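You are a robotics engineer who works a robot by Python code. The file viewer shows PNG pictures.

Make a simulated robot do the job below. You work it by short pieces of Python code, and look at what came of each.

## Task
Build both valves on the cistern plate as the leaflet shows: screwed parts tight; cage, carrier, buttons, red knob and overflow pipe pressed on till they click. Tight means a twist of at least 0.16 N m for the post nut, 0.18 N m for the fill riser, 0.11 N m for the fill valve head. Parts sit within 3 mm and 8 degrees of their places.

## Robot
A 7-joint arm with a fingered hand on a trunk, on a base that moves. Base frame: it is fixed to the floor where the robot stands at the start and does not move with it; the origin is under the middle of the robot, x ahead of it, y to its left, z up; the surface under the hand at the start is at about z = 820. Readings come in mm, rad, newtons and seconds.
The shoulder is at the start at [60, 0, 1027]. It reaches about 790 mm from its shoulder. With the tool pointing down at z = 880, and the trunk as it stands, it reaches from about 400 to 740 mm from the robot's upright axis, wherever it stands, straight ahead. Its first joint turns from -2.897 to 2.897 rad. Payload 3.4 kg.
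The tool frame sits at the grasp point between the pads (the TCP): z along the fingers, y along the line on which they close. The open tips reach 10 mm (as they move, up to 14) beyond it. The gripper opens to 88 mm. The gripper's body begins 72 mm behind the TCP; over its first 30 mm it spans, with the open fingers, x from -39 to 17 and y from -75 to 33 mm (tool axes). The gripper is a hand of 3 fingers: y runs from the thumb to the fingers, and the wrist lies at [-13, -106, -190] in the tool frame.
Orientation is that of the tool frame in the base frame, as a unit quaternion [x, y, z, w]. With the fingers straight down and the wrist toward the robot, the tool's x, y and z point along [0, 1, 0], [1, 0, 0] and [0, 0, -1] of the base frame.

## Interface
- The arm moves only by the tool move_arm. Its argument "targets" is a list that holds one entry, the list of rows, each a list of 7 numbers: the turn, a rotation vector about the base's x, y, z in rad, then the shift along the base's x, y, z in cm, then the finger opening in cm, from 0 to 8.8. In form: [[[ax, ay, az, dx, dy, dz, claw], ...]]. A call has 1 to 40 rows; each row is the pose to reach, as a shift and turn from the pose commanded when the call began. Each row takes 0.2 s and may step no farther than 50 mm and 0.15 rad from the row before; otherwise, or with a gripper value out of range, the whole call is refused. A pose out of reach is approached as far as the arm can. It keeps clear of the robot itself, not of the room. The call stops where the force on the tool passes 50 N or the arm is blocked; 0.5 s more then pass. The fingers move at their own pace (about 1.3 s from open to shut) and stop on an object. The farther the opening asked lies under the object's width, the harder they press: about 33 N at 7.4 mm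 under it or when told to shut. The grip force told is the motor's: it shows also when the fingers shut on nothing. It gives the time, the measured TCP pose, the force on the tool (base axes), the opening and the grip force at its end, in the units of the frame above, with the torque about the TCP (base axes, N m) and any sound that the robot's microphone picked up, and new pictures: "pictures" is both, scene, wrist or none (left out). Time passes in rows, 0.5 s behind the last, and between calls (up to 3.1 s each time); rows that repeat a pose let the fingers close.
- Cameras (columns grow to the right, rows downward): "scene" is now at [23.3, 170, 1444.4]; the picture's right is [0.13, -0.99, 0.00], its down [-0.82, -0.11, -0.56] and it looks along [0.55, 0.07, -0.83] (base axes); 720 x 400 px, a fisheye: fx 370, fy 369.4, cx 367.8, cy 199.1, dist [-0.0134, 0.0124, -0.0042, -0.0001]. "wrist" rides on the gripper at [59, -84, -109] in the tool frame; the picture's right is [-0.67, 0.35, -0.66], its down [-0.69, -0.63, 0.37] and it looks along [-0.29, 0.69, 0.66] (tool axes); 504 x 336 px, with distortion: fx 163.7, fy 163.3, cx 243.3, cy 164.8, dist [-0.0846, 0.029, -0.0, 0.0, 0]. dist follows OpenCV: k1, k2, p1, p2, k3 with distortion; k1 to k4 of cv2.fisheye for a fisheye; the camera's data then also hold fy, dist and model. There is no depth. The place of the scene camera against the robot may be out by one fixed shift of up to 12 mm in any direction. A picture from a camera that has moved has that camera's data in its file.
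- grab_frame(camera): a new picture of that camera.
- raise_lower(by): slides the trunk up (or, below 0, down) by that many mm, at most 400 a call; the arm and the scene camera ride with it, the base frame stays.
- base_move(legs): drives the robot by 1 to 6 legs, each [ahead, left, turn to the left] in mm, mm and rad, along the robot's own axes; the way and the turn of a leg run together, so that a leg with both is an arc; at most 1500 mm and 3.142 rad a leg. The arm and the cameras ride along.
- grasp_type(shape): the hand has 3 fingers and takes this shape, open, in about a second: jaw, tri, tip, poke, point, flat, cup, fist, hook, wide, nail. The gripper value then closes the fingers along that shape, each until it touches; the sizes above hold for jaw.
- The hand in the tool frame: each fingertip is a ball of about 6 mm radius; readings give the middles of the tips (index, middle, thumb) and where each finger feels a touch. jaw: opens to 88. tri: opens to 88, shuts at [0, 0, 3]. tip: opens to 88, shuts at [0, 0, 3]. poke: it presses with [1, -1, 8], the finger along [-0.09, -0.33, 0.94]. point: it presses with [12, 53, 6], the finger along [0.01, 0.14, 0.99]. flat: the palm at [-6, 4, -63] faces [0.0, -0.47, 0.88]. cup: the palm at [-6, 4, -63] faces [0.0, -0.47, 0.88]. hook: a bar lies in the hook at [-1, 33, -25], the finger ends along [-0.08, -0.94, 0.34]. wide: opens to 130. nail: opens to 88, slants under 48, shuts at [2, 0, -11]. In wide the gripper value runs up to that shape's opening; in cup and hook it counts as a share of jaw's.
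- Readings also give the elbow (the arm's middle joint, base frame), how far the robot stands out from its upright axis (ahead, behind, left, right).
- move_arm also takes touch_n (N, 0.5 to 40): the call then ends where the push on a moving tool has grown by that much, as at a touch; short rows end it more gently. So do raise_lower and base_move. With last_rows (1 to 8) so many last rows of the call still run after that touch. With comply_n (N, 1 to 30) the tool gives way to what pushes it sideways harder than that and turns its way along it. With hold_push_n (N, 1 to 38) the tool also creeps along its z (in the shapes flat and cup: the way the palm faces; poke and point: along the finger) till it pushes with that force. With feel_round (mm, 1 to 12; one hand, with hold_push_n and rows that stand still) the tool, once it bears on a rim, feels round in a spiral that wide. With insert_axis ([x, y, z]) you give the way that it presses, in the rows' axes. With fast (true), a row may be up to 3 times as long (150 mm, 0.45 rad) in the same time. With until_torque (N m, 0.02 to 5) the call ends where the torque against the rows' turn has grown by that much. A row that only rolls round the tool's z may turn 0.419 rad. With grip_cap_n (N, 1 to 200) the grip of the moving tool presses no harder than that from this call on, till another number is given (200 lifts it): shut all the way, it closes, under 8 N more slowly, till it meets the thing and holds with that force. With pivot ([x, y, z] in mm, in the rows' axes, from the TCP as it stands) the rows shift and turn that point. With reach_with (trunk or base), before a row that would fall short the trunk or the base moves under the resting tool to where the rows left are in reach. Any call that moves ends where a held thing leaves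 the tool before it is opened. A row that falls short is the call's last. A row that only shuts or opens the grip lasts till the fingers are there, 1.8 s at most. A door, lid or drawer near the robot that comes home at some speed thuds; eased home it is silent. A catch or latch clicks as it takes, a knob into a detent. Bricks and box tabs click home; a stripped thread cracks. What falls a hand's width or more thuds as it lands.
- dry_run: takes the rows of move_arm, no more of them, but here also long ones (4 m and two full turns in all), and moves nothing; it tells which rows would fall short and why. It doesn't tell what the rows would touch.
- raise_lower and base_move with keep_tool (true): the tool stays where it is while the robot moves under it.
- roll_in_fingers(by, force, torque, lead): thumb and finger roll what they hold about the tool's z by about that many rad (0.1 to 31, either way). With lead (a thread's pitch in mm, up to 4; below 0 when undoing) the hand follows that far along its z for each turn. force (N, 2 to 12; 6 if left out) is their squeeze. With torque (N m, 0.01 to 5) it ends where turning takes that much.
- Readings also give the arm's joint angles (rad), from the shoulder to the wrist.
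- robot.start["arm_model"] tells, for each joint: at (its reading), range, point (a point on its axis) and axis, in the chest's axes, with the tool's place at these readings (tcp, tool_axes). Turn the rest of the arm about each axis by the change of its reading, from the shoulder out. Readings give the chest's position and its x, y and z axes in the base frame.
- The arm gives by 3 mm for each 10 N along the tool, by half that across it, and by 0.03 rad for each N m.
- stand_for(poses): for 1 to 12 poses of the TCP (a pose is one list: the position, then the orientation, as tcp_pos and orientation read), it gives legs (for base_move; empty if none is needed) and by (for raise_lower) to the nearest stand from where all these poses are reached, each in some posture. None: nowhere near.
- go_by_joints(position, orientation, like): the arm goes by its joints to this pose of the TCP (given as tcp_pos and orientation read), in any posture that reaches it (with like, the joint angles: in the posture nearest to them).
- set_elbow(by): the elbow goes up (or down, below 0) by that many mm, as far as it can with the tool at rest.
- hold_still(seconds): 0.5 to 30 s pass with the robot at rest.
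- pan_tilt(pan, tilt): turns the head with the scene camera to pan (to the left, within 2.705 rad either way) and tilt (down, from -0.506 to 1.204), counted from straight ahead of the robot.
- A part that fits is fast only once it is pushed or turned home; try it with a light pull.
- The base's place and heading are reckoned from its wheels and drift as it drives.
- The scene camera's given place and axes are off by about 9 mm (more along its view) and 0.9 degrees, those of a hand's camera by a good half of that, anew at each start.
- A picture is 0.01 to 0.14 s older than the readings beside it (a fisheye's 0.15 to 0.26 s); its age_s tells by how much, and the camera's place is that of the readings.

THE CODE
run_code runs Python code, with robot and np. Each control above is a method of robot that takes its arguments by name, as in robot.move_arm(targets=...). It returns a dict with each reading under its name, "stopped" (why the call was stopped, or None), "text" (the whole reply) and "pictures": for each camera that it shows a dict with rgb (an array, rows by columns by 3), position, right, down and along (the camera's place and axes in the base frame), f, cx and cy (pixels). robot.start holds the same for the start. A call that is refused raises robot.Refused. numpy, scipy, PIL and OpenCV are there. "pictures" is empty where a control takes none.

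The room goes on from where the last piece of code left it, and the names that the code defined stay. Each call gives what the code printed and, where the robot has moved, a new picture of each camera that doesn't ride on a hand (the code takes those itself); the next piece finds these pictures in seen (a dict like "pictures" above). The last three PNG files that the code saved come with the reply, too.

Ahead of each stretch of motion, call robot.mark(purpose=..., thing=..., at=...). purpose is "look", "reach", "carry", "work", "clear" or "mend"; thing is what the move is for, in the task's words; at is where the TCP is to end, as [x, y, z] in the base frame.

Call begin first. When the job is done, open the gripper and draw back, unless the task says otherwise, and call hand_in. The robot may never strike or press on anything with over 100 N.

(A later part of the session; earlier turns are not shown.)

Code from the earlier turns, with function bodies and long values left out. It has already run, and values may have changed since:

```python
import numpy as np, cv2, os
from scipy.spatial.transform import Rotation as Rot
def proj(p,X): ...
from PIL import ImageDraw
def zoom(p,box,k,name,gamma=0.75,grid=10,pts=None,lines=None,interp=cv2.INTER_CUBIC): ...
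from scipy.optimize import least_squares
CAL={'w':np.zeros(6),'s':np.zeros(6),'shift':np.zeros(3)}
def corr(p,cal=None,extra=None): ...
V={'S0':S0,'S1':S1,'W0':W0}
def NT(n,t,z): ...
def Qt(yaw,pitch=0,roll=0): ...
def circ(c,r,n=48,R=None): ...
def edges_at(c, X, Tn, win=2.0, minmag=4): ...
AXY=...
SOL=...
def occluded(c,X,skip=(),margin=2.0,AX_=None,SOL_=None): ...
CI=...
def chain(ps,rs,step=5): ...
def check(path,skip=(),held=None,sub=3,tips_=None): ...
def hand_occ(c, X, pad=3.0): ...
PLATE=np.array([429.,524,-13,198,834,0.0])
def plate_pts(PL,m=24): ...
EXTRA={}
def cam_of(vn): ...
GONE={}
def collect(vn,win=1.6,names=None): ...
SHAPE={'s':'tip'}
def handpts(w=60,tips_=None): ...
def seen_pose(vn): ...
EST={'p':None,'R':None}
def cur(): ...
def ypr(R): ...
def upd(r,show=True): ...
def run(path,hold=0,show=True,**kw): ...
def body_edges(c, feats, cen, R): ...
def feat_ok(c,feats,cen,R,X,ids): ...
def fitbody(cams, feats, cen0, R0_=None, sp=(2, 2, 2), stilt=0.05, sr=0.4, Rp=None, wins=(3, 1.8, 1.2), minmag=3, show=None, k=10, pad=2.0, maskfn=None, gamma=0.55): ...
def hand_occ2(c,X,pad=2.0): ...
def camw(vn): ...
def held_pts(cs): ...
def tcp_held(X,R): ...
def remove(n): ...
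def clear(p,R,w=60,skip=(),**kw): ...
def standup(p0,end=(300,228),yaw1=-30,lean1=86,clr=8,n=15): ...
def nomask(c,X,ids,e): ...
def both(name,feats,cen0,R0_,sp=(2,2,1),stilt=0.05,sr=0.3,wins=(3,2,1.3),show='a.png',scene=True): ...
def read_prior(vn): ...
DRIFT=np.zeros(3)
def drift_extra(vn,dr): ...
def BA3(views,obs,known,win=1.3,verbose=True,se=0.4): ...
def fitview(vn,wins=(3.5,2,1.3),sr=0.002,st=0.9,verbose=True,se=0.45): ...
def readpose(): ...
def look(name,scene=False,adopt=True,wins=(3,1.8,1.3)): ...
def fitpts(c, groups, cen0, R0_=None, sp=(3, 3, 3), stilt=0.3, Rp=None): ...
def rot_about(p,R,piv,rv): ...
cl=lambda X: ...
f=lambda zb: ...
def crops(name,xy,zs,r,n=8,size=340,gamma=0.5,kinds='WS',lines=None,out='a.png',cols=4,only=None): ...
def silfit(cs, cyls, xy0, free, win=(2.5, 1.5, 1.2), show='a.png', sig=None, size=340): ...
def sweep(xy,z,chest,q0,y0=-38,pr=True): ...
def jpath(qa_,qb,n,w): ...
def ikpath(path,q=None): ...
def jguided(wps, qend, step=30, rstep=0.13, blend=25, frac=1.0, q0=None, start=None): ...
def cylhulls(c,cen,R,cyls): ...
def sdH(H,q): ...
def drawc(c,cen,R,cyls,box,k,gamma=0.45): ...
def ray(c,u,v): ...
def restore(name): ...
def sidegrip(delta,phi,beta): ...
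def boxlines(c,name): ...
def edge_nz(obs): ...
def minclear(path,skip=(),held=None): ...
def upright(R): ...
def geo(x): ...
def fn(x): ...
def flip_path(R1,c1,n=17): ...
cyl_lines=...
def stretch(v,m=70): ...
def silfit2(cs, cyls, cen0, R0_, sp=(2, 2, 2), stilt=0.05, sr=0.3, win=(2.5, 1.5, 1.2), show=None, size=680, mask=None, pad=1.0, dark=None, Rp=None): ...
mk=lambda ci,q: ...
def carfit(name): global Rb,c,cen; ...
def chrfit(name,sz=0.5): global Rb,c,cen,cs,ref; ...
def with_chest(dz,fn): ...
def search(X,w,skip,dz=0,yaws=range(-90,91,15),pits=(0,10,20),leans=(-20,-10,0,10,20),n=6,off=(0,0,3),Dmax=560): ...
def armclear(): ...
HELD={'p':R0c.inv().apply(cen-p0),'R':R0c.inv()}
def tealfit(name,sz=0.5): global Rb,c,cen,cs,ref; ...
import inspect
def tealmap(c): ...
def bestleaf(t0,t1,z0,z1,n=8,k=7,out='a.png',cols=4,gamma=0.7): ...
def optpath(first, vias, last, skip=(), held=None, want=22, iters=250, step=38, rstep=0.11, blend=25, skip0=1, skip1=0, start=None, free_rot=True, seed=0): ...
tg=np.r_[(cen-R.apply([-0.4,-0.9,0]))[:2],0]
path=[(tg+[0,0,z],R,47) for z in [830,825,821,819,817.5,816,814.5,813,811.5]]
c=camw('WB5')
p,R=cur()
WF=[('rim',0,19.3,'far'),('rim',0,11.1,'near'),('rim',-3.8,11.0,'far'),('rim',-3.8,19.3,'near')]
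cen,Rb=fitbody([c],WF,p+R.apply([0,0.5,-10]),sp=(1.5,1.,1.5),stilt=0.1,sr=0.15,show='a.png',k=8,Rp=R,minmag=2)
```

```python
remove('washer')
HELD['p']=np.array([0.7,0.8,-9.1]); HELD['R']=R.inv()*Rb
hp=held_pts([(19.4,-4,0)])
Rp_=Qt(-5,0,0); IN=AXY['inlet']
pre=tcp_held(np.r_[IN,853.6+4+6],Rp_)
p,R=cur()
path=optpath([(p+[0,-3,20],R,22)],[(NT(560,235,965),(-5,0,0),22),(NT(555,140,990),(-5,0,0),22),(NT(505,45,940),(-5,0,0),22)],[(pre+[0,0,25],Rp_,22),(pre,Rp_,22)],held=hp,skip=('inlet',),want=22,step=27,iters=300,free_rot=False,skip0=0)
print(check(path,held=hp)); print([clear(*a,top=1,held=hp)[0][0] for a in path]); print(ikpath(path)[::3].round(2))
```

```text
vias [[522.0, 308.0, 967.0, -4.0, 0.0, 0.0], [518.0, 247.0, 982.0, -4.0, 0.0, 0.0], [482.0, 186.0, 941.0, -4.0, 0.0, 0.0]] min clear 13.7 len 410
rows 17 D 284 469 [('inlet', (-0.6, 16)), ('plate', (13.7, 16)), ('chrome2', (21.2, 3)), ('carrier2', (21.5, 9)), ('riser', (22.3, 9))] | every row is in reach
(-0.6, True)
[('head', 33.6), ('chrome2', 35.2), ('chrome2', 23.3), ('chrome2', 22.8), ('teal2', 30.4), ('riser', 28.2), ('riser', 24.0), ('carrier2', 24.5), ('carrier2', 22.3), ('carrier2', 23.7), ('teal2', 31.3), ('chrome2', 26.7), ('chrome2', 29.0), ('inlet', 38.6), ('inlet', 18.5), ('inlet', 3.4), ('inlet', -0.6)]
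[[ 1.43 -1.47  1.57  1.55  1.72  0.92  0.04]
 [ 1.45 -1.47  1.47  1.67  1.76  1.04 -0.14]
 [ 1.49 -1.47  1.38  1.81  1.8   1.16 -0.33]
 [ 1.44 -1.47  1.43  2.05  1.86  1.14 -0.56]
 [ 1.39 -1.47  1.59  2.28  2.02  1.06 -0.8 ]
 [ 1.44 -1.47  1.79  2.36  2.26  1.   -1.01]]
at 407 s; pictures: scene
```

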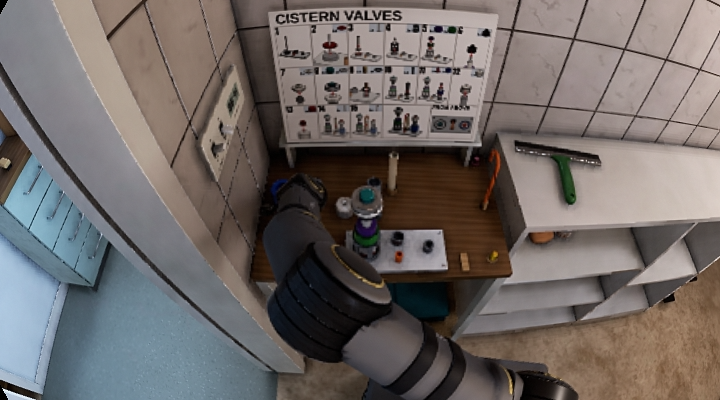

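```python
c=camw('WB5'); p,R=cur()
def ontoolx(c,u,v,x=0):
    p,R=c['pose']; o=R.inv().apply(c['position']-p); d=R.inv().apply(ray(c,u,v)); return o+d*(x-o[0])/d[0]
for uv in [(241,209),(233,232),(245,231),(262,228),(275,224),(258,170),(272,157),(285,150)]: print(uv,ontoolx(c,*uv).round(1))
_handpts0=handpts
def handpts(w=60,tips_=None):
    if SHAPE['s']=='nail' and w<48:
        H=_handpts0(w,[[0.7,22,-10],[-7.8,-1.4,-48],[1,-21,-12]])
        return np.vstack([H,chain([[1,-21,-12],[0,-40,-20],[0,-32,-42]],[7,9.5,11])])
    return _handpts0(w,tips_)
print([clear(*a,top=1,held=hp)[0][0] for a in path])
```

```text
(241, 209) [  0.  -19.9 -11.5]
(233, 232) [  0.  -39.9 -14.1]
(245, 231) [  0.  -40.4 -26.6]
(262, 228) [  0.  -40.1 -41. ]
(275, 224) [  0.  -38.8 -50.1]
(258, 170) [  0.   26.5 -11.4]
(272, 157) [  0.   38.2 -25.5]
(285, 150) [  0.   38.8 -40.7]
[('head', 33.6), ('chrome2', 35.2), ('chrome2', 23.3), ('chrome2', 22.8), ('teal2', 30.4), ('riser', 28.2), ('carrier2', 17.6), ('carrier2', 9.2), ('carrier2', 9.7), ('carrier2', 16.5), ('carrier2', 28.1), ('chrome2', 26.7), ('chrome2', 29.0), ('carrier2', 40.3), ('inlet', 31.9), ('inlet', 16.2), ('inlet', 8.9)]
at 407 s; pictures: none, as the robot has not moved
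```

```python
def handpts(w=60,tips_=None):
    if SHAPE['s']=='nail' and w<48:
        H=_handpts0(w,[[0.7,22,-10],[-7.8,-1.4,-48],[1,-21,-12]])
        return np.vstack([H,chain([[1,-21,-12],[0,-40,-16],[0,-40,-45],[-3,-30,-60]],[7,9.5,12,16]),chain([[1,22,-10],[2,38,-25],[4,38,-42]],[6,7,8])])
    return _handpts0(w,tips_)
p,R=cur()
path=optpath([(p+[0,-3,20],R,22)],[([530,315,960],(-5,0,0),22),([532,245,982],(-5,0,0),22),([495,175,950],(-5,0,0),22)],[(pre+[0,0,25],Rp_,22),(pre,Rp_,22)],held=hp,skip=('inlet','plate'),want=21,step=27,iters=300,free_rot=False,skip0=0)
cl_,ok=check(path,held=hp,skip=('inlet','plate')); print([clear(*a,top=1,held=hp)[0][0] for a in path])
if ok and cl_>16:
    robot.mark(purpose='carry',thing='black washer',at=list(pre))
    r=run(path); print(armclear())
    look('C5',scene=True); c=camw('WC5'); p,R=cur()
    cen,Rb=fitbody([c],WF,p+R.apply(HELD['p']),R*HELD['R'],sp=(0.7,0.5,0.7),stilt=0.1,sr=0.15,show='a.png',k=8,Rp=R,minmag=2)
    print('washer in tool',R.inv().apply(cen-p).round(2),(R.inv()*Rb).apply([0,0,1]).round(3),'off',(cen[:2]-IN).round(2))
    zoom(c,(200,150,290,240),10,'b.png',gamma=0.5,lines=cyl_lines(c,np.r_[IN,853.6],Rot.identity(),[(10.8,-22,0),(7,-0.1,0)]))
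```

```text
vias [[543.0, 309.0, 959.0, -5.0, 0.0, 0.0], [532.0, 232.0, 965.0, -5.0, 0.0, 0.0], [503.0, 182.0, 950.0, -5.0, 0.0, 0.0]] min clear 21.4 len 410
rows 17 D 284 469 [('riser', (19.9, 6)), ('chrome2', (21.2, 12)), ('teal2', (22.7, 11)), ('carrier2', (23.3, 8)), ('head', (30.4, 0))] | every row is in reach
[('head', 33.5), ('chrome2', 35.4), ('chrome2', 24.7), ('chrome2', 23.1), ('chrome2', 31.3), ('riser', 22.6), ('riser', 22.2), ('riser', 23.7), ('riser', 23.5), ('riser', 26.9), ('teal2', 24.0), ('chrome2', 22.5), ('chrome2', 24.1), ('carrier2', 37.7), ('inlet', 32.2), ('inlet', 16.3), ('inlet', 8.9)]
t 410.7 stop: None | tcp [461.41542556 128.50187517 856.3       ] ypr [-5.26 -0.14 -0.33] F [-0.1, 0.1, 0.2] T [0.05, -0.02, -0.01] w 31.5 g 4.8
   > touch: [[-1.6, 17.7, -6.4], -, [0.0, -18.2, -7.7]]
   > joints allow a turn about the tool's z of: [3.491, -6.109]
   q [2.206, -0.543, 2.58, 2.358, -0.134, -0.302, 0.536] chest z 1112.3 tips [[0.5, 20.3, -10.6], [-7.8, -1.4, -48.3], [0.9, -22.3, -11.3]]
   read-est [ 0.6 -0.2  1.8] [-0.0055 -0.0032 -0.0046]
(array([ 209.2,  118.8, 1320. ]), [('chrome2', np.float64(109.6)), ('carrier2', np.float64(110.6))])
  WC5 n 57 4 mad 0.29 rot [-0.0002  0.0002 -0.0002] tr [ 2.5  0.  -2.4] [0.19 0.3  0.39]
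  seen [463.6 128.6 854.1] [-5.33 -0.12 -0.32] seen-est [ 2.81 -0.06 -0.37] [-0.0053 -0.0028 -0.0058] seen-read [ 2.2  0.1 -2.2]
  fit n [45] mad 0.13 cen [463.95 128.45 861.17] [0.75 0.32 0.87] tilt deg(x,y) [-1.9  8.6] [1.1 1. ] dr [-0.18 -0.04  0.63 -0.05]
washer in tool [-0.27  0.33 -7.03] [ 0.148 -0.012 -0.989] off [ 2.45 -1.05]
at 411 s; pictures: scene, a.png, b.png
```

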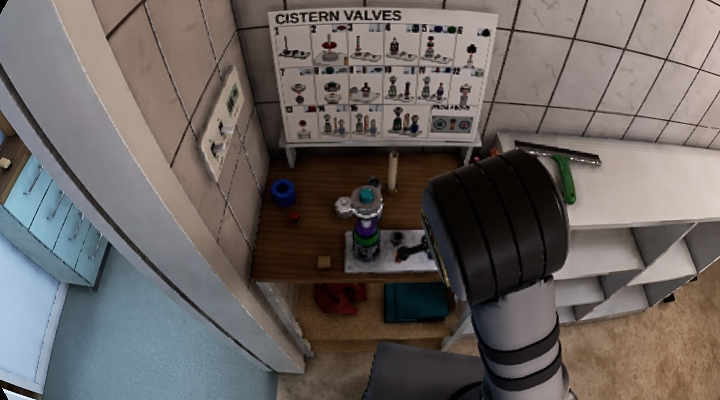

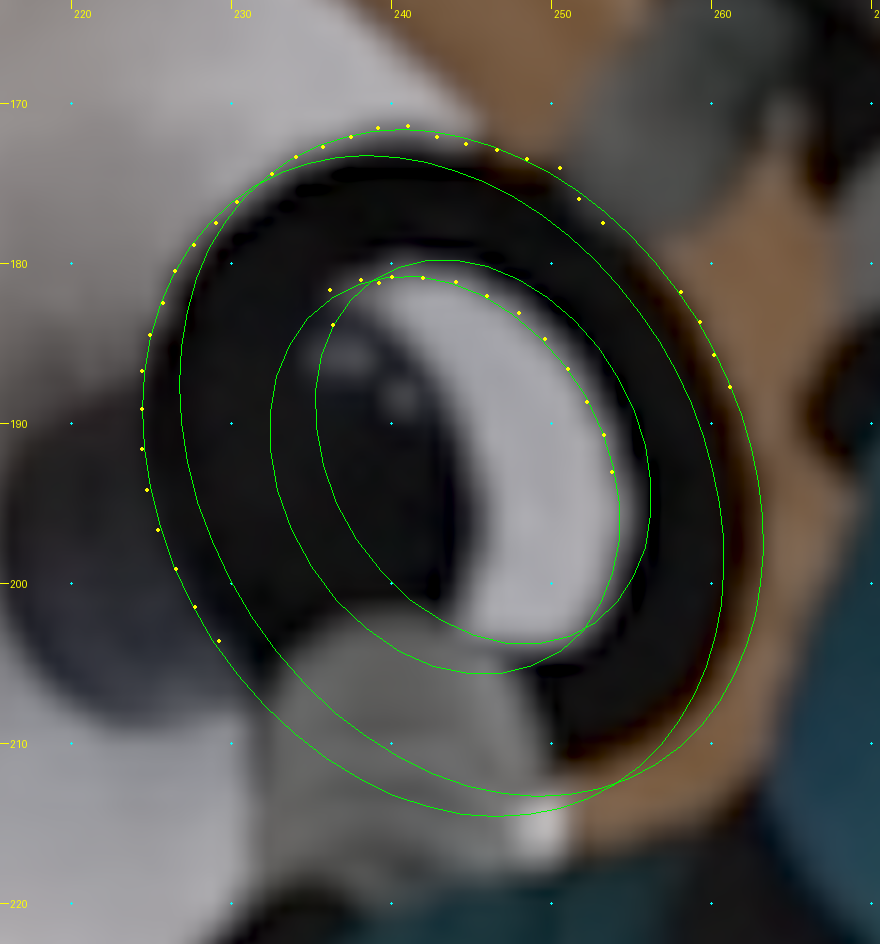

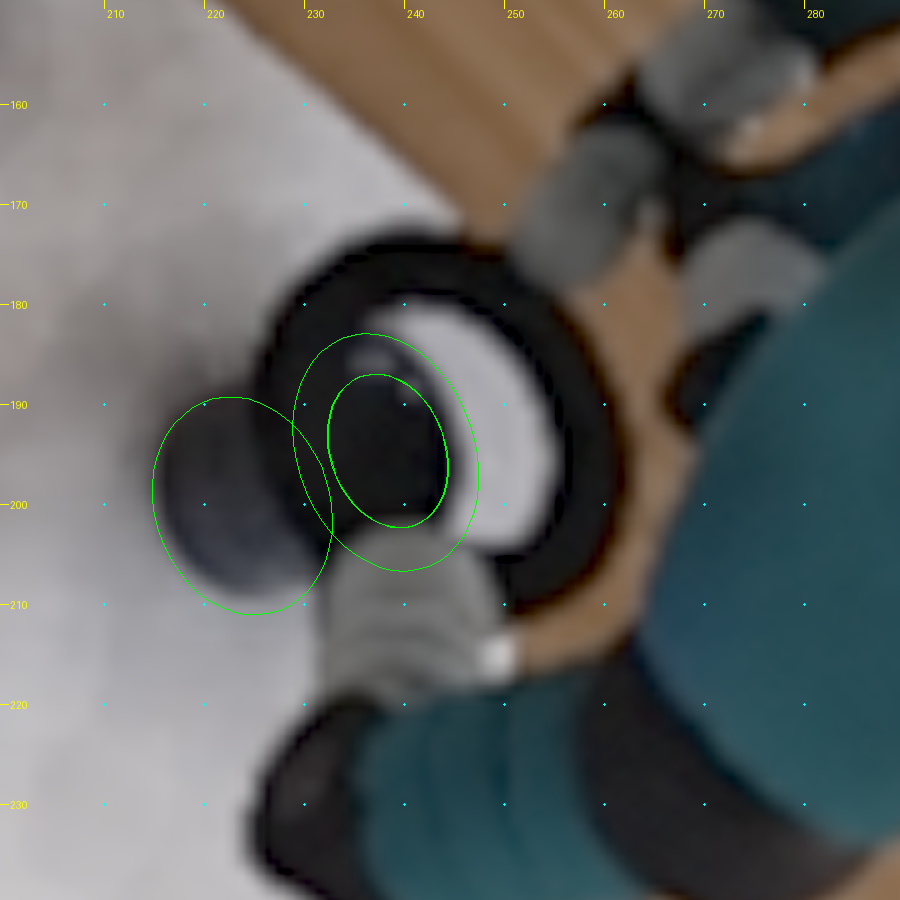

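```python
c=camw('WC5')
Ls=cyl_lines(c,np.r_[IN,853.6],Rot.identity(),[(10.8,-22,0),(7,-0.1,0)])+cyl_lines(c,np.r_[AXY['osock'],851.8],Rot.identity(),[(13.5,-20,0),(9.5,-0.1,0)])
Ls+=[proj(c,np.array([NT(*a)+(np.array(NT(*b))-NT(*a))*u for u in np.linspace(0,1,30)])) for a,b in [((528,-14,831.5),(528,150,831.5)),((428,-14,831.5),(528,-14,831.5)),((428,-14,831.5),(428,100,831.5))]]
zoom(c,(0,0,504,336),3,'a.png',gamma=0.6,lines=Ls,grid=20)
```

```text
at 411 s; pictures: a.png
```

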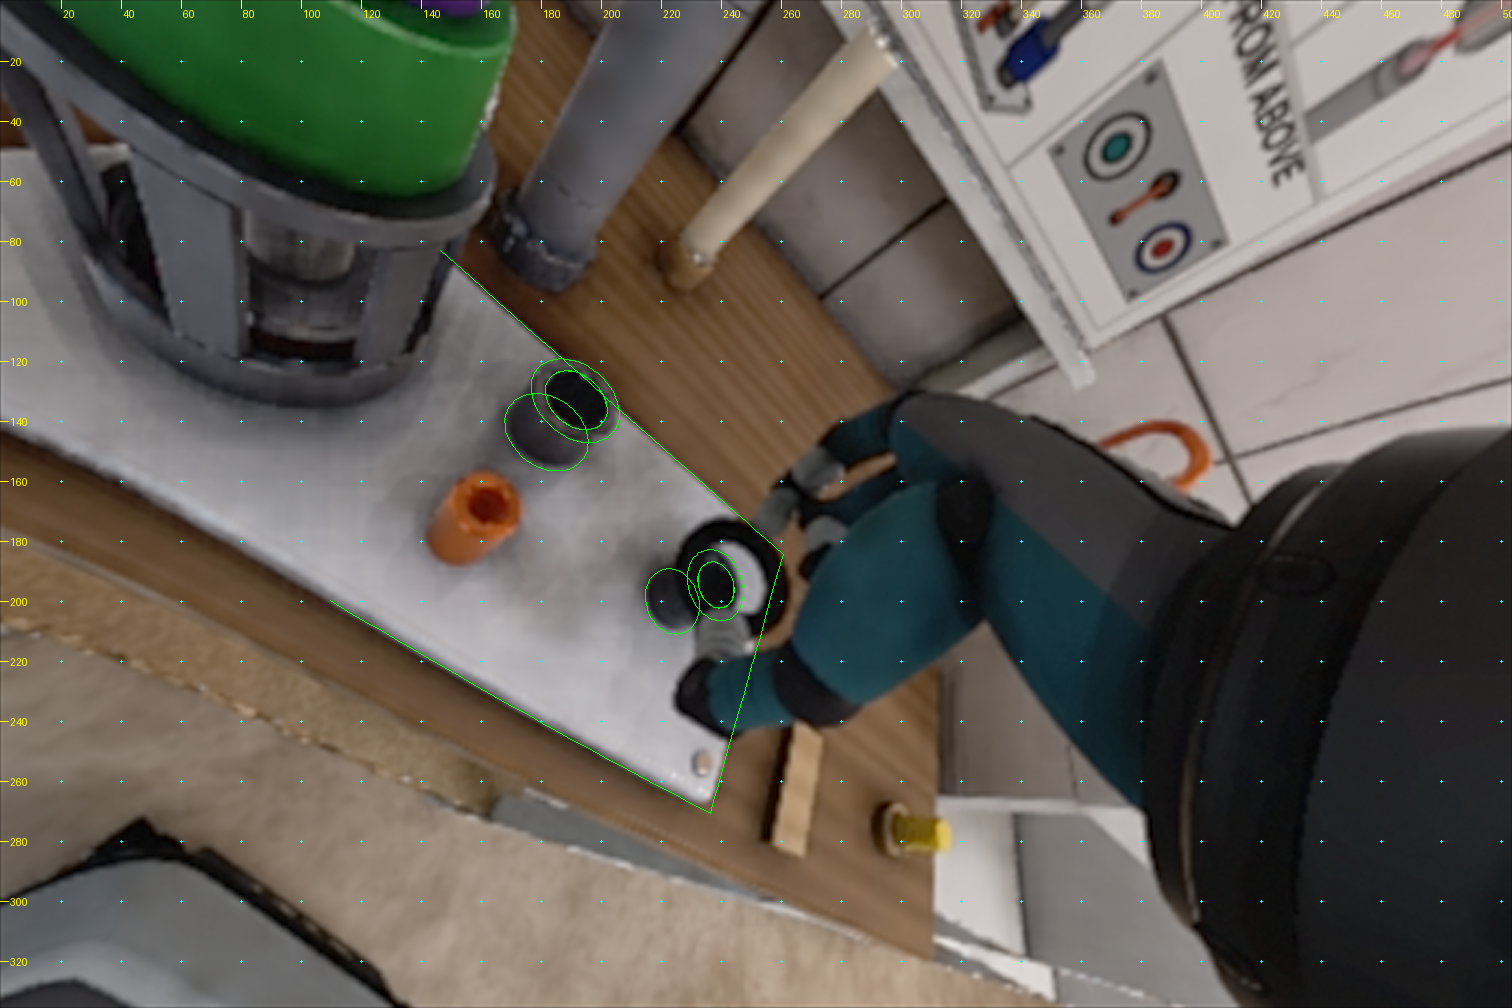

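```python
print(crops('xx',AXY['osock'],(831,856),16,n=8,size=340,gamma=0.6,out='a.png',kinds='W'))
print(crops('xx',AXY['rsock'],(831,862),11,n=8,size=340,gamma=0.6,out='b.png',kinds='W'))
print(PLATE)
```

```text
['WP3', 'WN3', 'WQ3', 'WY2', 'WC5', 'WG2', 'WL4', 'WK4']
['WL4', 'WK4', 'WM4', 'WC5', 'WN4', 'WJ4', 'WK2', 'WU3']
[428.39938869 527.98684969 -13.74375715 200.02648096 831.01418202   0.00434336]
at 411 s; pictures: a.png, b.png
```

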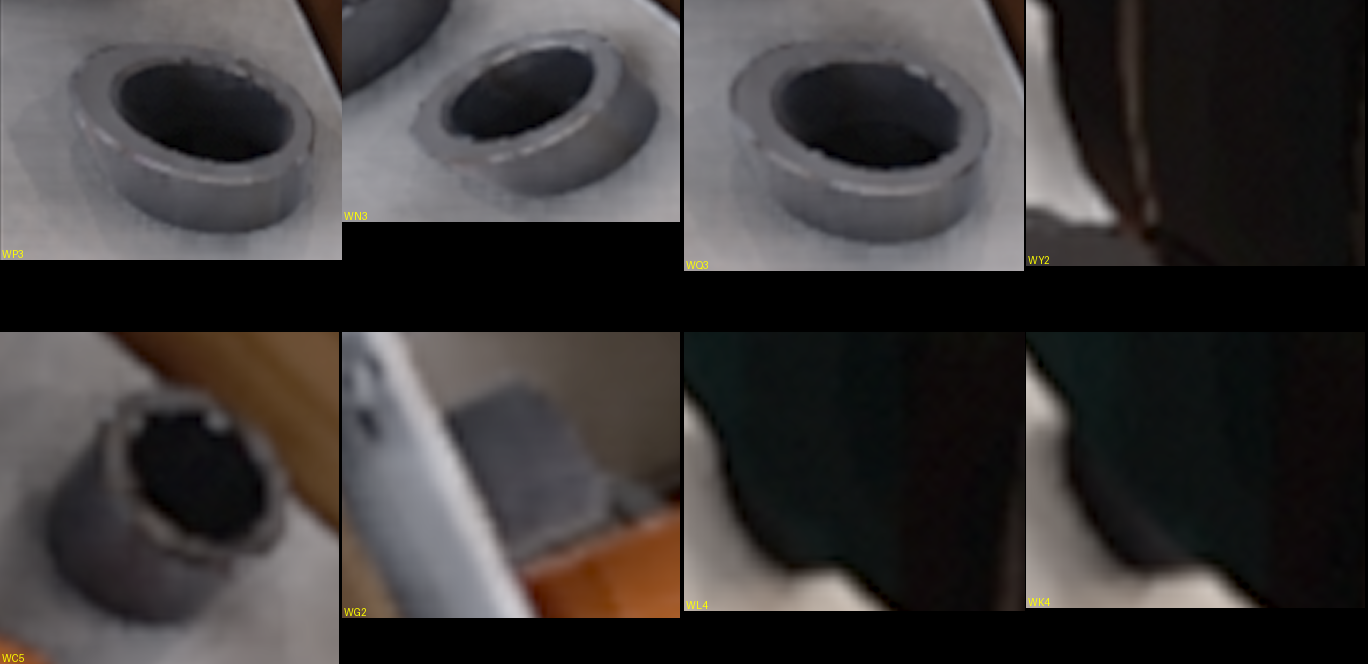

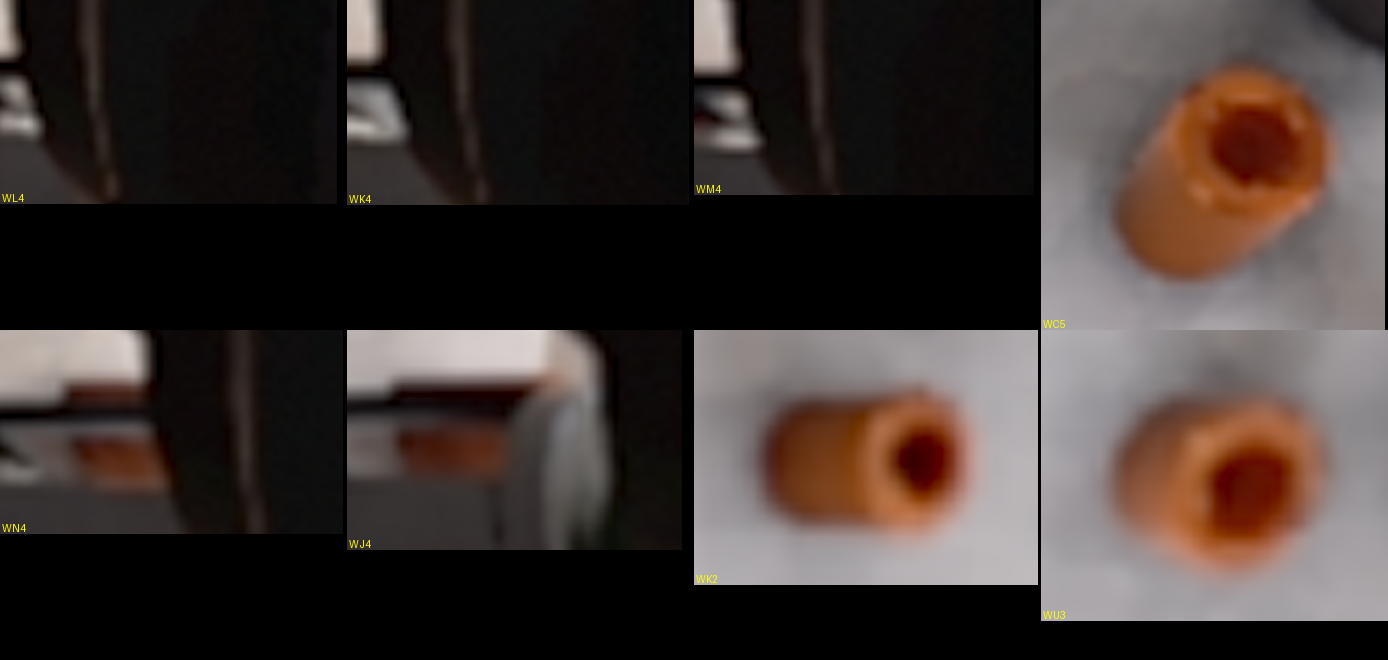

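```python
def viewsof(xy,zs,r,n=10,skipnames=(),minpx=0):
    # views with a clear sight of a cylinder, largest first
    L=[]
    for vn in V:
        if vn[0]!='W': continue
        try: c=camw(vn)
        except Exception: continue
        X=np.vstack([circ([*xy,z],r,16) for z in zs]); d=((X-c['position'])@c['along'])
        if d.min()<30 or (d/np.linalg.norm(X-c['position'],axis=1)).min()<0.55: continue
        uv=proj(c,X); lo=uv.min(0)-2; hi=uv.max(0)+2
        if lo.min()<0 or hi[0]>504 or hi[1]>336: continue
        if (hand_occ2(c,X,0)|hand_occ(c,X)|((uv[:,0]>370)&(uv[:,1]>135))).mean()>0.05: continue
        S_={k:v for k,v in SOL.items() if k not in GONE.get(vn,()) and k not in skipnames and not (k.endswith('2') and k[:-1] not in GONE.get(vn,()))}
        if occluded(c,X+[0,0,2],SOL_=S_).mean()>0.1: continue
        L.append(((hi-lo).max(),vn))
    L.sort(reverse=True); return [v for s,v in L[:n]]
vo=viewsof(AXY['osock'],(832,852),13.5,12,('osock','seat','ftube')); vr=viewsof(AXY['rsock'],(832,859),7,12,('rsock','seat','ftube')); vi=viewsof(IN,(832,854),11,12,('inlet','ftube')); print(vo,vr,vi)
crops('xx',AXY['osock'],(831,856),16,n=12,size=230,cols=6,gamma=0.6,out='a.png',only=vo)
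crops('xx',AXY['rsock'],(831,862),11,n=12,size=230,cols=6,gamma=0.6,out='b.png',only=vr)
crops('xx',IN,(831,856),13,n=12,size=230,cols=6,gamma=0.6,out='c.png',only=vi)
```

```text
['WO3', 'WP3', 'WN3', 'WQ3', 'WC5', 'WN4', 'WJ4', 'WU3', 'WT3', 'WB', 'WS3', 'WR3'] ['WC5', 'WJ', 'WU3', 'WT3', 'WS3', 'WR3', 'WD4', 'WC4', 'WB4', 'WA4', 'WZ3', 'WI4'] ['WC3', 'WG4', 'WE4', 'WT2', 'WY3', 'WI4', 'WH4', 'WE3', 'WJ', 'WJ2', 'WL', 'WI2']
at 411 s; pictures: a.png, b.png, c.png
```

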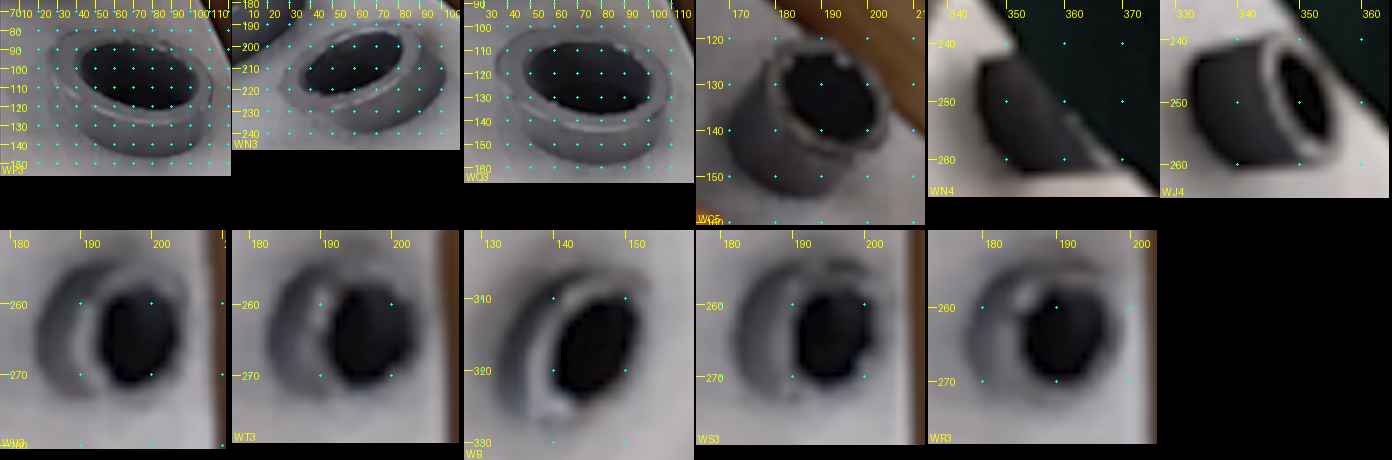

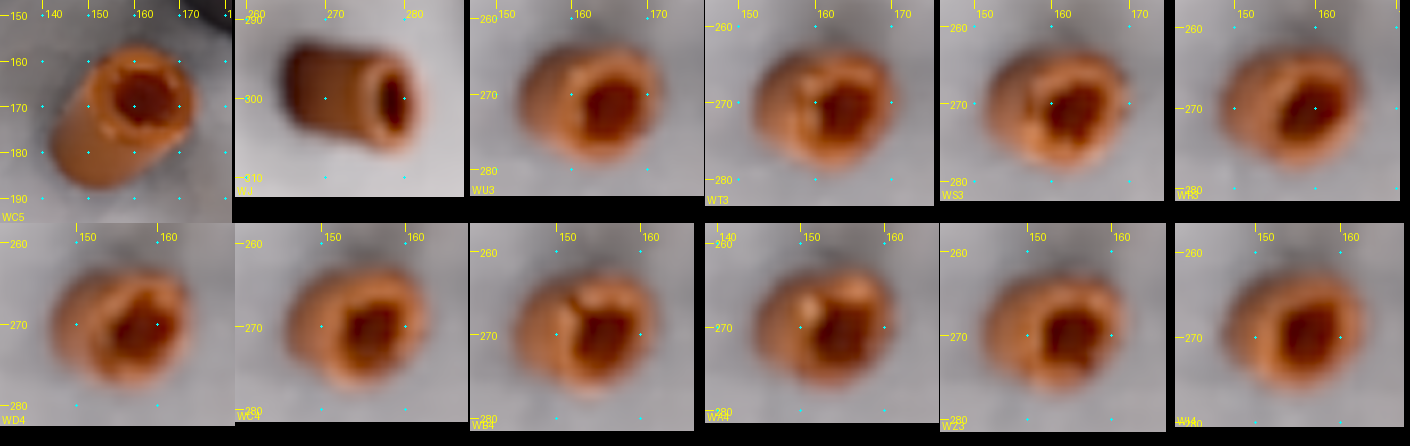

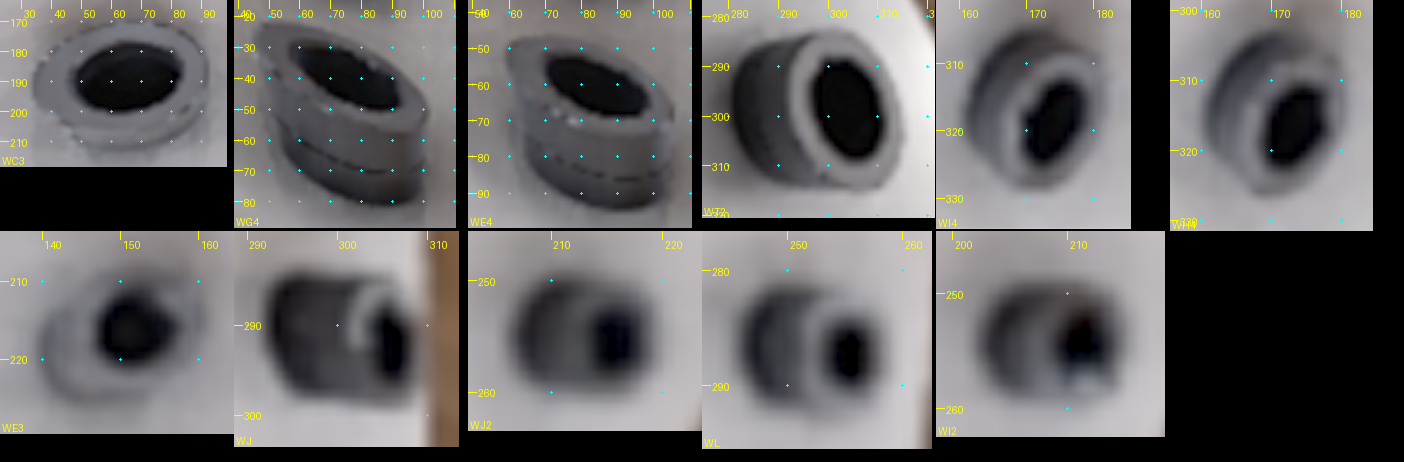

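```python
cams=[camw(v) for v in ['WQ3','WN3','WJ4','WU3','WB','WK2']]
co,_=fitbody(cams,[('rim',0,9.3,'all'),('side',-18,-3,13),('rim',-20.5,13,'near')],[468.2,196.3,851.8],sp=(1.5,1.5,2),stilt=0.002,sr=1.5,show='a.png',k=10)
xy,C=silfit([camw(v) for v in ['WJ','WK2','WU3','WD4','WI4','WE3','WQ2','WV2']],[[7,831.2,859]],AXY['rsock'],[0,2],show='b.png')
cams=[camw(v) for v in ['WC3','WE4','WT2','WI4','WE3','WK2']]
ci,_=fitbody(cams,[('rim',0,7.0,'all'),('side',-20,-3,10.8),('rim',-22.4,10.8,'near')],[461.5,129.5,853.6],sp=(1.5,1.5,2),stilt=0.002,sr=1.5,show='c.png',k=10)
```

```text
fit n [38, 49, 60, 56, 60, 3] mad 0.35 cen [468.04 196.67 851.91] [0.04 0.06 0.08] tilt deg(x,y) [-0.  -1.5] [0.3 0.1] dr [0.23 0.09 0.02]
  xy [423.56 186.97] cyls [[7.5, 831.2, 854.3]] sd [0.06 0.06 0.04 0.23] mad 0.15533834623377393
  fit n [50, 42, 52, 52, 53, 42] mad 0.28 cen [461.58 129.63 853.66] [0.03 0.05 0.09] tilt deg(x,y) [-0.  -0.1] [0.1 0.1] dr [-0.08 -0.09 -0.15]
at 411 s; pictures: a.png, b.png, c.png
```

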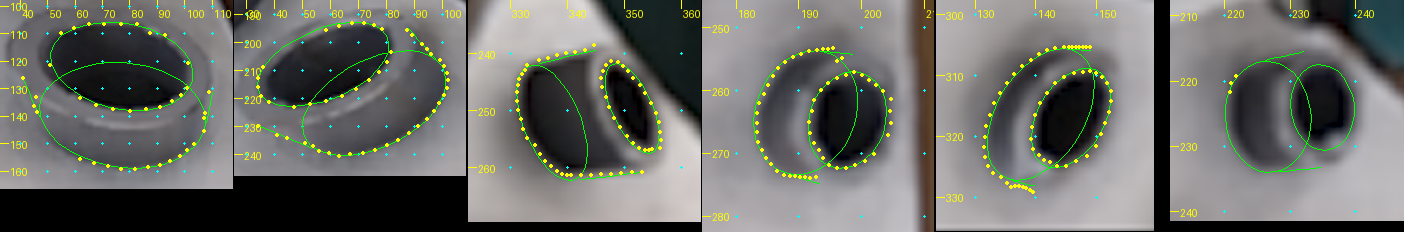

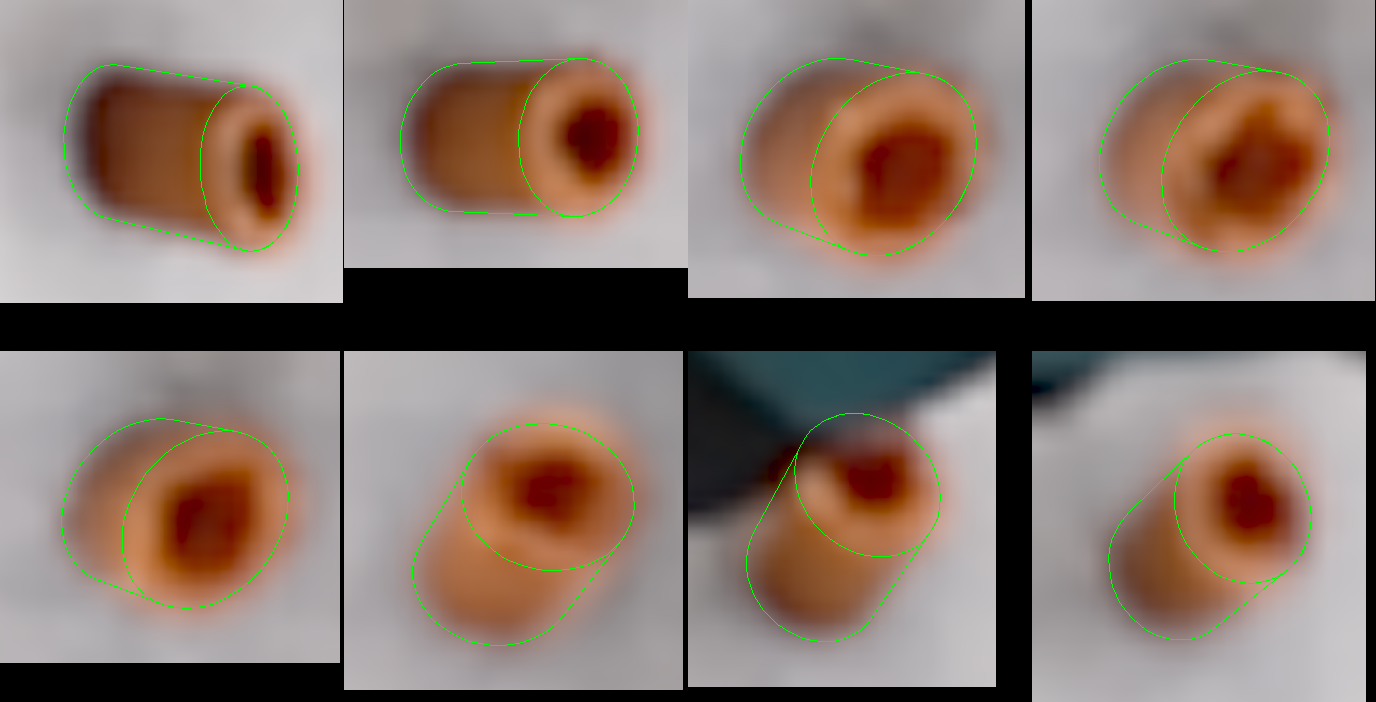

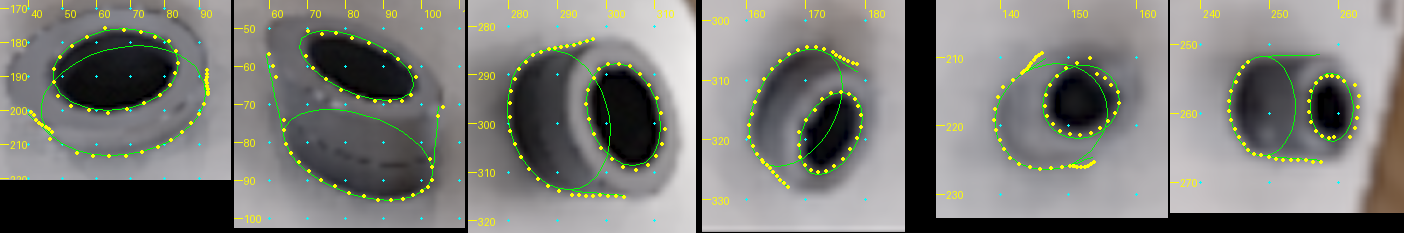

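```python
AXY['inlet']=IN=np.array([461.6,129.6]); CI['inlet_i']=['inlet',853.7,6.95]; AXY['osock']=np.array([468.15,196.5]); CI['osock_i']=['osock',851.9,9.5]; AXY['rsock']=np.array([423.55,187.0])
SOL['rsock']=[(7.4,831,856.5)]; SOL['osock']=[(13.1,831,852.2)]
BOD={'inlet':[('side',834,851,10.7),('rim',831.3,10.65,'near'),('rim',853.7,10.5,'far')],
     'osock':[('side',834,849,13.1),('rim',831.3,13.05,'near')],
     'rsock':[('side',834,853,7.45),('rim',831.3,7.4,'near')],
     'riser':[('side',850,930,12.9)]}
def fitview2(vn,bodies=('inlet','osock','rsock'),wins=(3,1.8,1.3),sr=0.002,st=0.9,se=0.45,mask=None,show=None,excl=()):
    E0=read_prior(vn)+drift_extra(vn,DRIFT); EXTRA[vn]=E0.copy(); gone=GONE.get(vn,set()); S_={k:v for k,v in SOL.items() if k not in gone}
    for win in wins:
        D=[d for d in collect(vn,win) if d[0] not in excl]; PX=plate_pts(PLATE)[0]; Xs=[];Es=[];Ns=[]
        for n,a,e,nr in D:
            if n=='plate': Xs.append(PX[a])
            else: pt,z,rr=CI[n]; Xs.append(np.c_[AXY[pt]+rr*np.c_[np.cos(a),np.sin(a)],np.full(len(a),z)])
            Es.append(e); Ns.append(nr)
        c=camw(vn)
        for b in bodies:
            cen=np.r_[AXY[b],0]; X,Tn,ids=body_edges(c,BOD[b],cen,Rot.identity()); d=(X-c['position'])@c['along']
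            if d.min()<20: continue
            e,nr,mag,ok=edges_at(c,X,Tn,win,5); ok&=feat_ok(c,BOD[b],cen,Rot.identity(),X,ids)&~hand_occ2(c,X,2)&~hand_occ(c,X)&~occluded(c,X,skip=(b,'seat'),SOL_=S_)
            Xs.append(X[ok]);Es.append(e[ok]);Ns.append(nr[ok])
        X=np.vstack(Xs); E=np.vstack(Es); N=np.vstack(Ns)
        if mask is not None: ok=mask(E); X,E,N=X[ok],E[ok],N[ok]
        def f(x):
            q=((proj(corr(V[vn],CAL,x),X)-E)*N).sum(1)/se; q=np.sign(q)*np.sqrt(2*(np.sqrt(1+q*q)-1))
            return np.r_[q,(x-E0)[:3]/sr,(x-E0)[3:]/st]
        so=least_squares(f,EXTRA[vn],x_scale='jac'); EXTRA[vn]=so.x
    sd=np.sqrt(np.diag(np.linalg.inv(so.jac.T@so.jac)))
    print(' ',vn,'n',len(X),'mad',np.median(np.abs(so.fun[:-6]*se)).round(2),'rot',(so.x-E0)[:3].round(4),'tr',(so.x-E0)[3:].round(1),sd[3:].round(2))
    if show:
        c=cam_of(vn); lo=np.maximum(E.min(0)-10,0); hi=np.minimum(E.max(0)+10,[504,336]); k=min(1400/(hi-lo)[0],1000/(hi-lo)[1])
        im=zoom(c,(*lo,*hi),k,None,gamma=0.6,grid=20); d=ImageDraw.Draw(im); x0,y0=int(round(lo[0])),int(round(lo[1]))
        for pts,col in ((E,(255,255,0)),(proj(c,X),(0,255,0))):
            for u,v in pts: X_,Y_=(u-x0+.5)*k-.5,(v-y0+.5)*k-.5; d.ellipse([X_-1.2,Y_-1.2,X_+1.2,Y_+1.2],fill=col)
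        im.save(show)
    p,R=seen_pose(vn); print('  seen',p.round(1),ypr(R),'seen-read',(p-readpose()[0]).round(1))
    return p,R
def heldmask(c,cyls,pad=2):
    p,R=c['pose']; H=cylhulls(c,p+R.apply(HELD['p']),R*HELD['R'],cyls)
    return lambda E: sdH(H,E)>pad
HELD['p']=R.inv().apply(cen-p); HELD['R']=R.inv()*Rb
m0=heldmask(camw('WC5'),[(19.4,-4,0)],1.5)
EST['p'],EST['R']=fitview2('WC5',mask=lambda E:m0(E)|(np.linalg.norm(E-[244,190],axis=1)<6.5),excl=('inlet_i',),show='a.png')
```

```text
WC5 n 71 mad 0.37 rot [-0.002   0.004  -0.0015] tr [ 2.1  0.1 -1.1] [0.18 0.3  0.33]
  seen [462.7 128.4 855.2] [-5.4  0.1 -0.4] seen-read [ 1.3 -0.1 -1.1]
at 411 s; pictures: a.png
```

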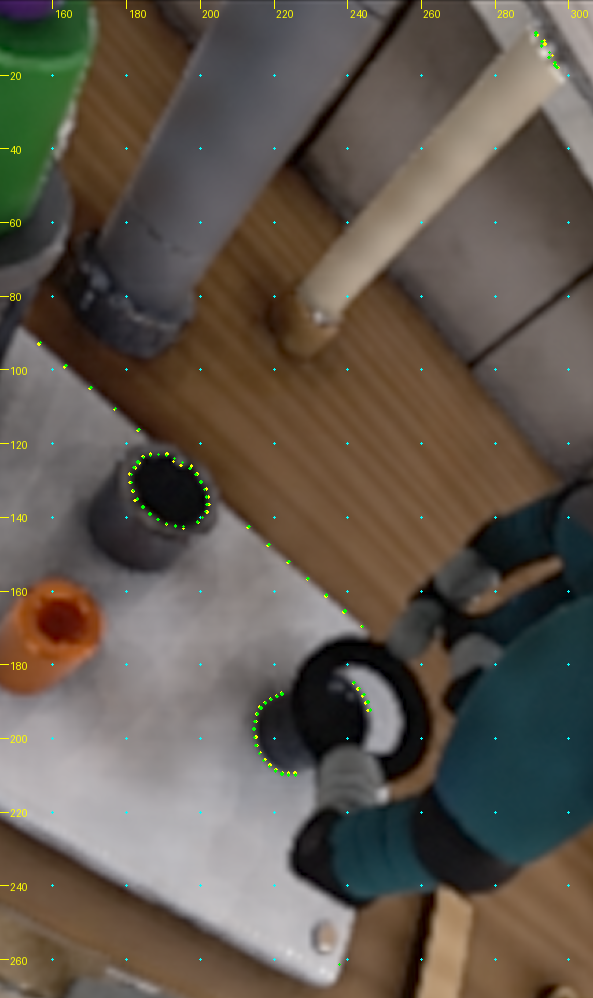

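```python
c=camw('WC5'); S_={k:v for k,v in SOL.items() if k not in GONE['WC5']}
for b in ('osock','rsock'):
    cen_=np.r_[AXY[b],0]; X,Tn,ids=body_edges(c,BOD[b],cen_,Rot.identity()); e,nr,mag,ok=edges_at(c,X,Tn,2,5)
    print(b,len(X),ok.sum(),feat_ok(c,BOD[b],cen_,Rot.identity(),X,ids).sum(),hand_occ2(c,X,2).sum(),hand_occ(c,X).sum(),{k:int(occluded(c,X,SOL_={k:v}).sum()) for k,v in S_.items()})
```

```text
osock 53 40 33 0 0 {'blue': 0, 'head': 0, 'riser': 0, 'ovf': 0, 'osock': 53, 'inlet': 0, 'rsock': 0, 'post': 0, 'knob': 0, 'yellow': 0, 'pink': 0, 'hookbase': 0, 'seat': 0, 'piston': 0, 'cage2': 0, 'green2': 0, 'purple2': 0, 'nut2': 0, 'carrier2': 0, 'chrome2': 0, 'teal2': 0}
rsock 40 37 29 0 0 {'blue': 0, 'head': 0, 'riser': 0, 'ovf': 0, 'osock': 0, 'inlet': 0, 'rsock': 40, 'post': 0, 'knob': 0, 'yellow': 0, 'pink': 0, 'hookbase': 0, 'seat': 0, 'piston': 0, 'cage2': 0, 'green2': 0, 'purple2': 0, 'nut2': 0, 'carrier2': 0, 'chrome2': 0, 'teal2': 0}
at 411 s; pictures: none, as the robot has not moved
```

```python
src=inspect.getsource(fitview2).replace("occluded(c,X,skip=(b,'seat'),SOL_=S_)","occluded(c,X,SOL_={k:v for k,v in S_.items() if k not in (b,'seat')})")
import linecache
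def define(src,tag=[0]):
    tag[0]+=1; fn='<def%d>'%tag[0]; linecache.cache[fn]=(len(src),None,src.splitlines(True),fn); exec(compile(src,fn,'exec'),globals())
define(src)
EST['p'],EST['R']=fitview2('WC5',mask=lambda E:m0(E)|(np.linalg.norm(E-[244,190],axis=1)<6.5),excl=('inlet_i','ovf_i'),show='a.png')
c=camw('WC5'); p,R=cur()
cen,Rb=fitbody([c],WF,p+R.apply([-0.3,-0.2,-8.2]),R*HELD['R'],sp=(0.7,0.5,0.8),stilt=0.1,sr=0.15,show='b.png',k=8,Rp=R,minmag=2,maskfn=lambda c,X,ids,e:~((ids==1)&(proj(c,X)[:,1]>182))&~((ids==3)&(proj(c,X)[:,1]>186)))
print('washer in tool',R.inv().apply(cen-p).round(2),(R.inv()*Rb).apply([0,0,1]).round(3),'off',(cen[:2]-IN).round(2))
for i in range(3):
    r=robot.hold_still(seconds=0.5); upd(r,False); print(r['touch'],r['fingertips'],r['width'])
```

```text
WC5 n 119 mad 0.26 rot [-0.0002 -0.0002 -0.0025] tr [ 0.5  0.  -0.4] [0.26 0.27 0.27]
  seen [461.5 128.4 856.2] [-5.46 -0.14 -0.33] seen-read [ 0.1 -0.1 -0.1]
  fit n [36] mad 0.13 cen [461.28 128.23 863.74] [0.47 0.24 0.64] tilt deg(x,y) [-2.1  7.6] [1.2 1.8] dr [-0.12 -0.02  0.75 -0.04]
washer in tool [-0.17 -0.24 -7.5 ] [ 0.131 -0.017 -0.991] off [-0.32 -1.37]
[[-1.9, 18.2, -6.8], None, [-1.0, -18.2, -5.4]] [[0.5, 20.3, -10.6], [-7.8, -1.4, -48.3], [0.9, -22.3, -11.3]] 31.4
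[[-1.4, 18.6, -6.4], None, [-0.9, -18.7, -6.0]] [[0.9, 21.6, -11.2], [-7.8, -1.4, -48.3], [0.9, -22.3, -11.3]] 31.5
[[-2.4, 18.3, -7.3], None, [-0.9, -18.2, -5.6]] [[0.9, 21.6, -11.2], [-7.8, -1.4, -48.3], [0.9, -22.3, -11.3]] 31.5
at 412 s; pictures: scene, a.png, b.png
```

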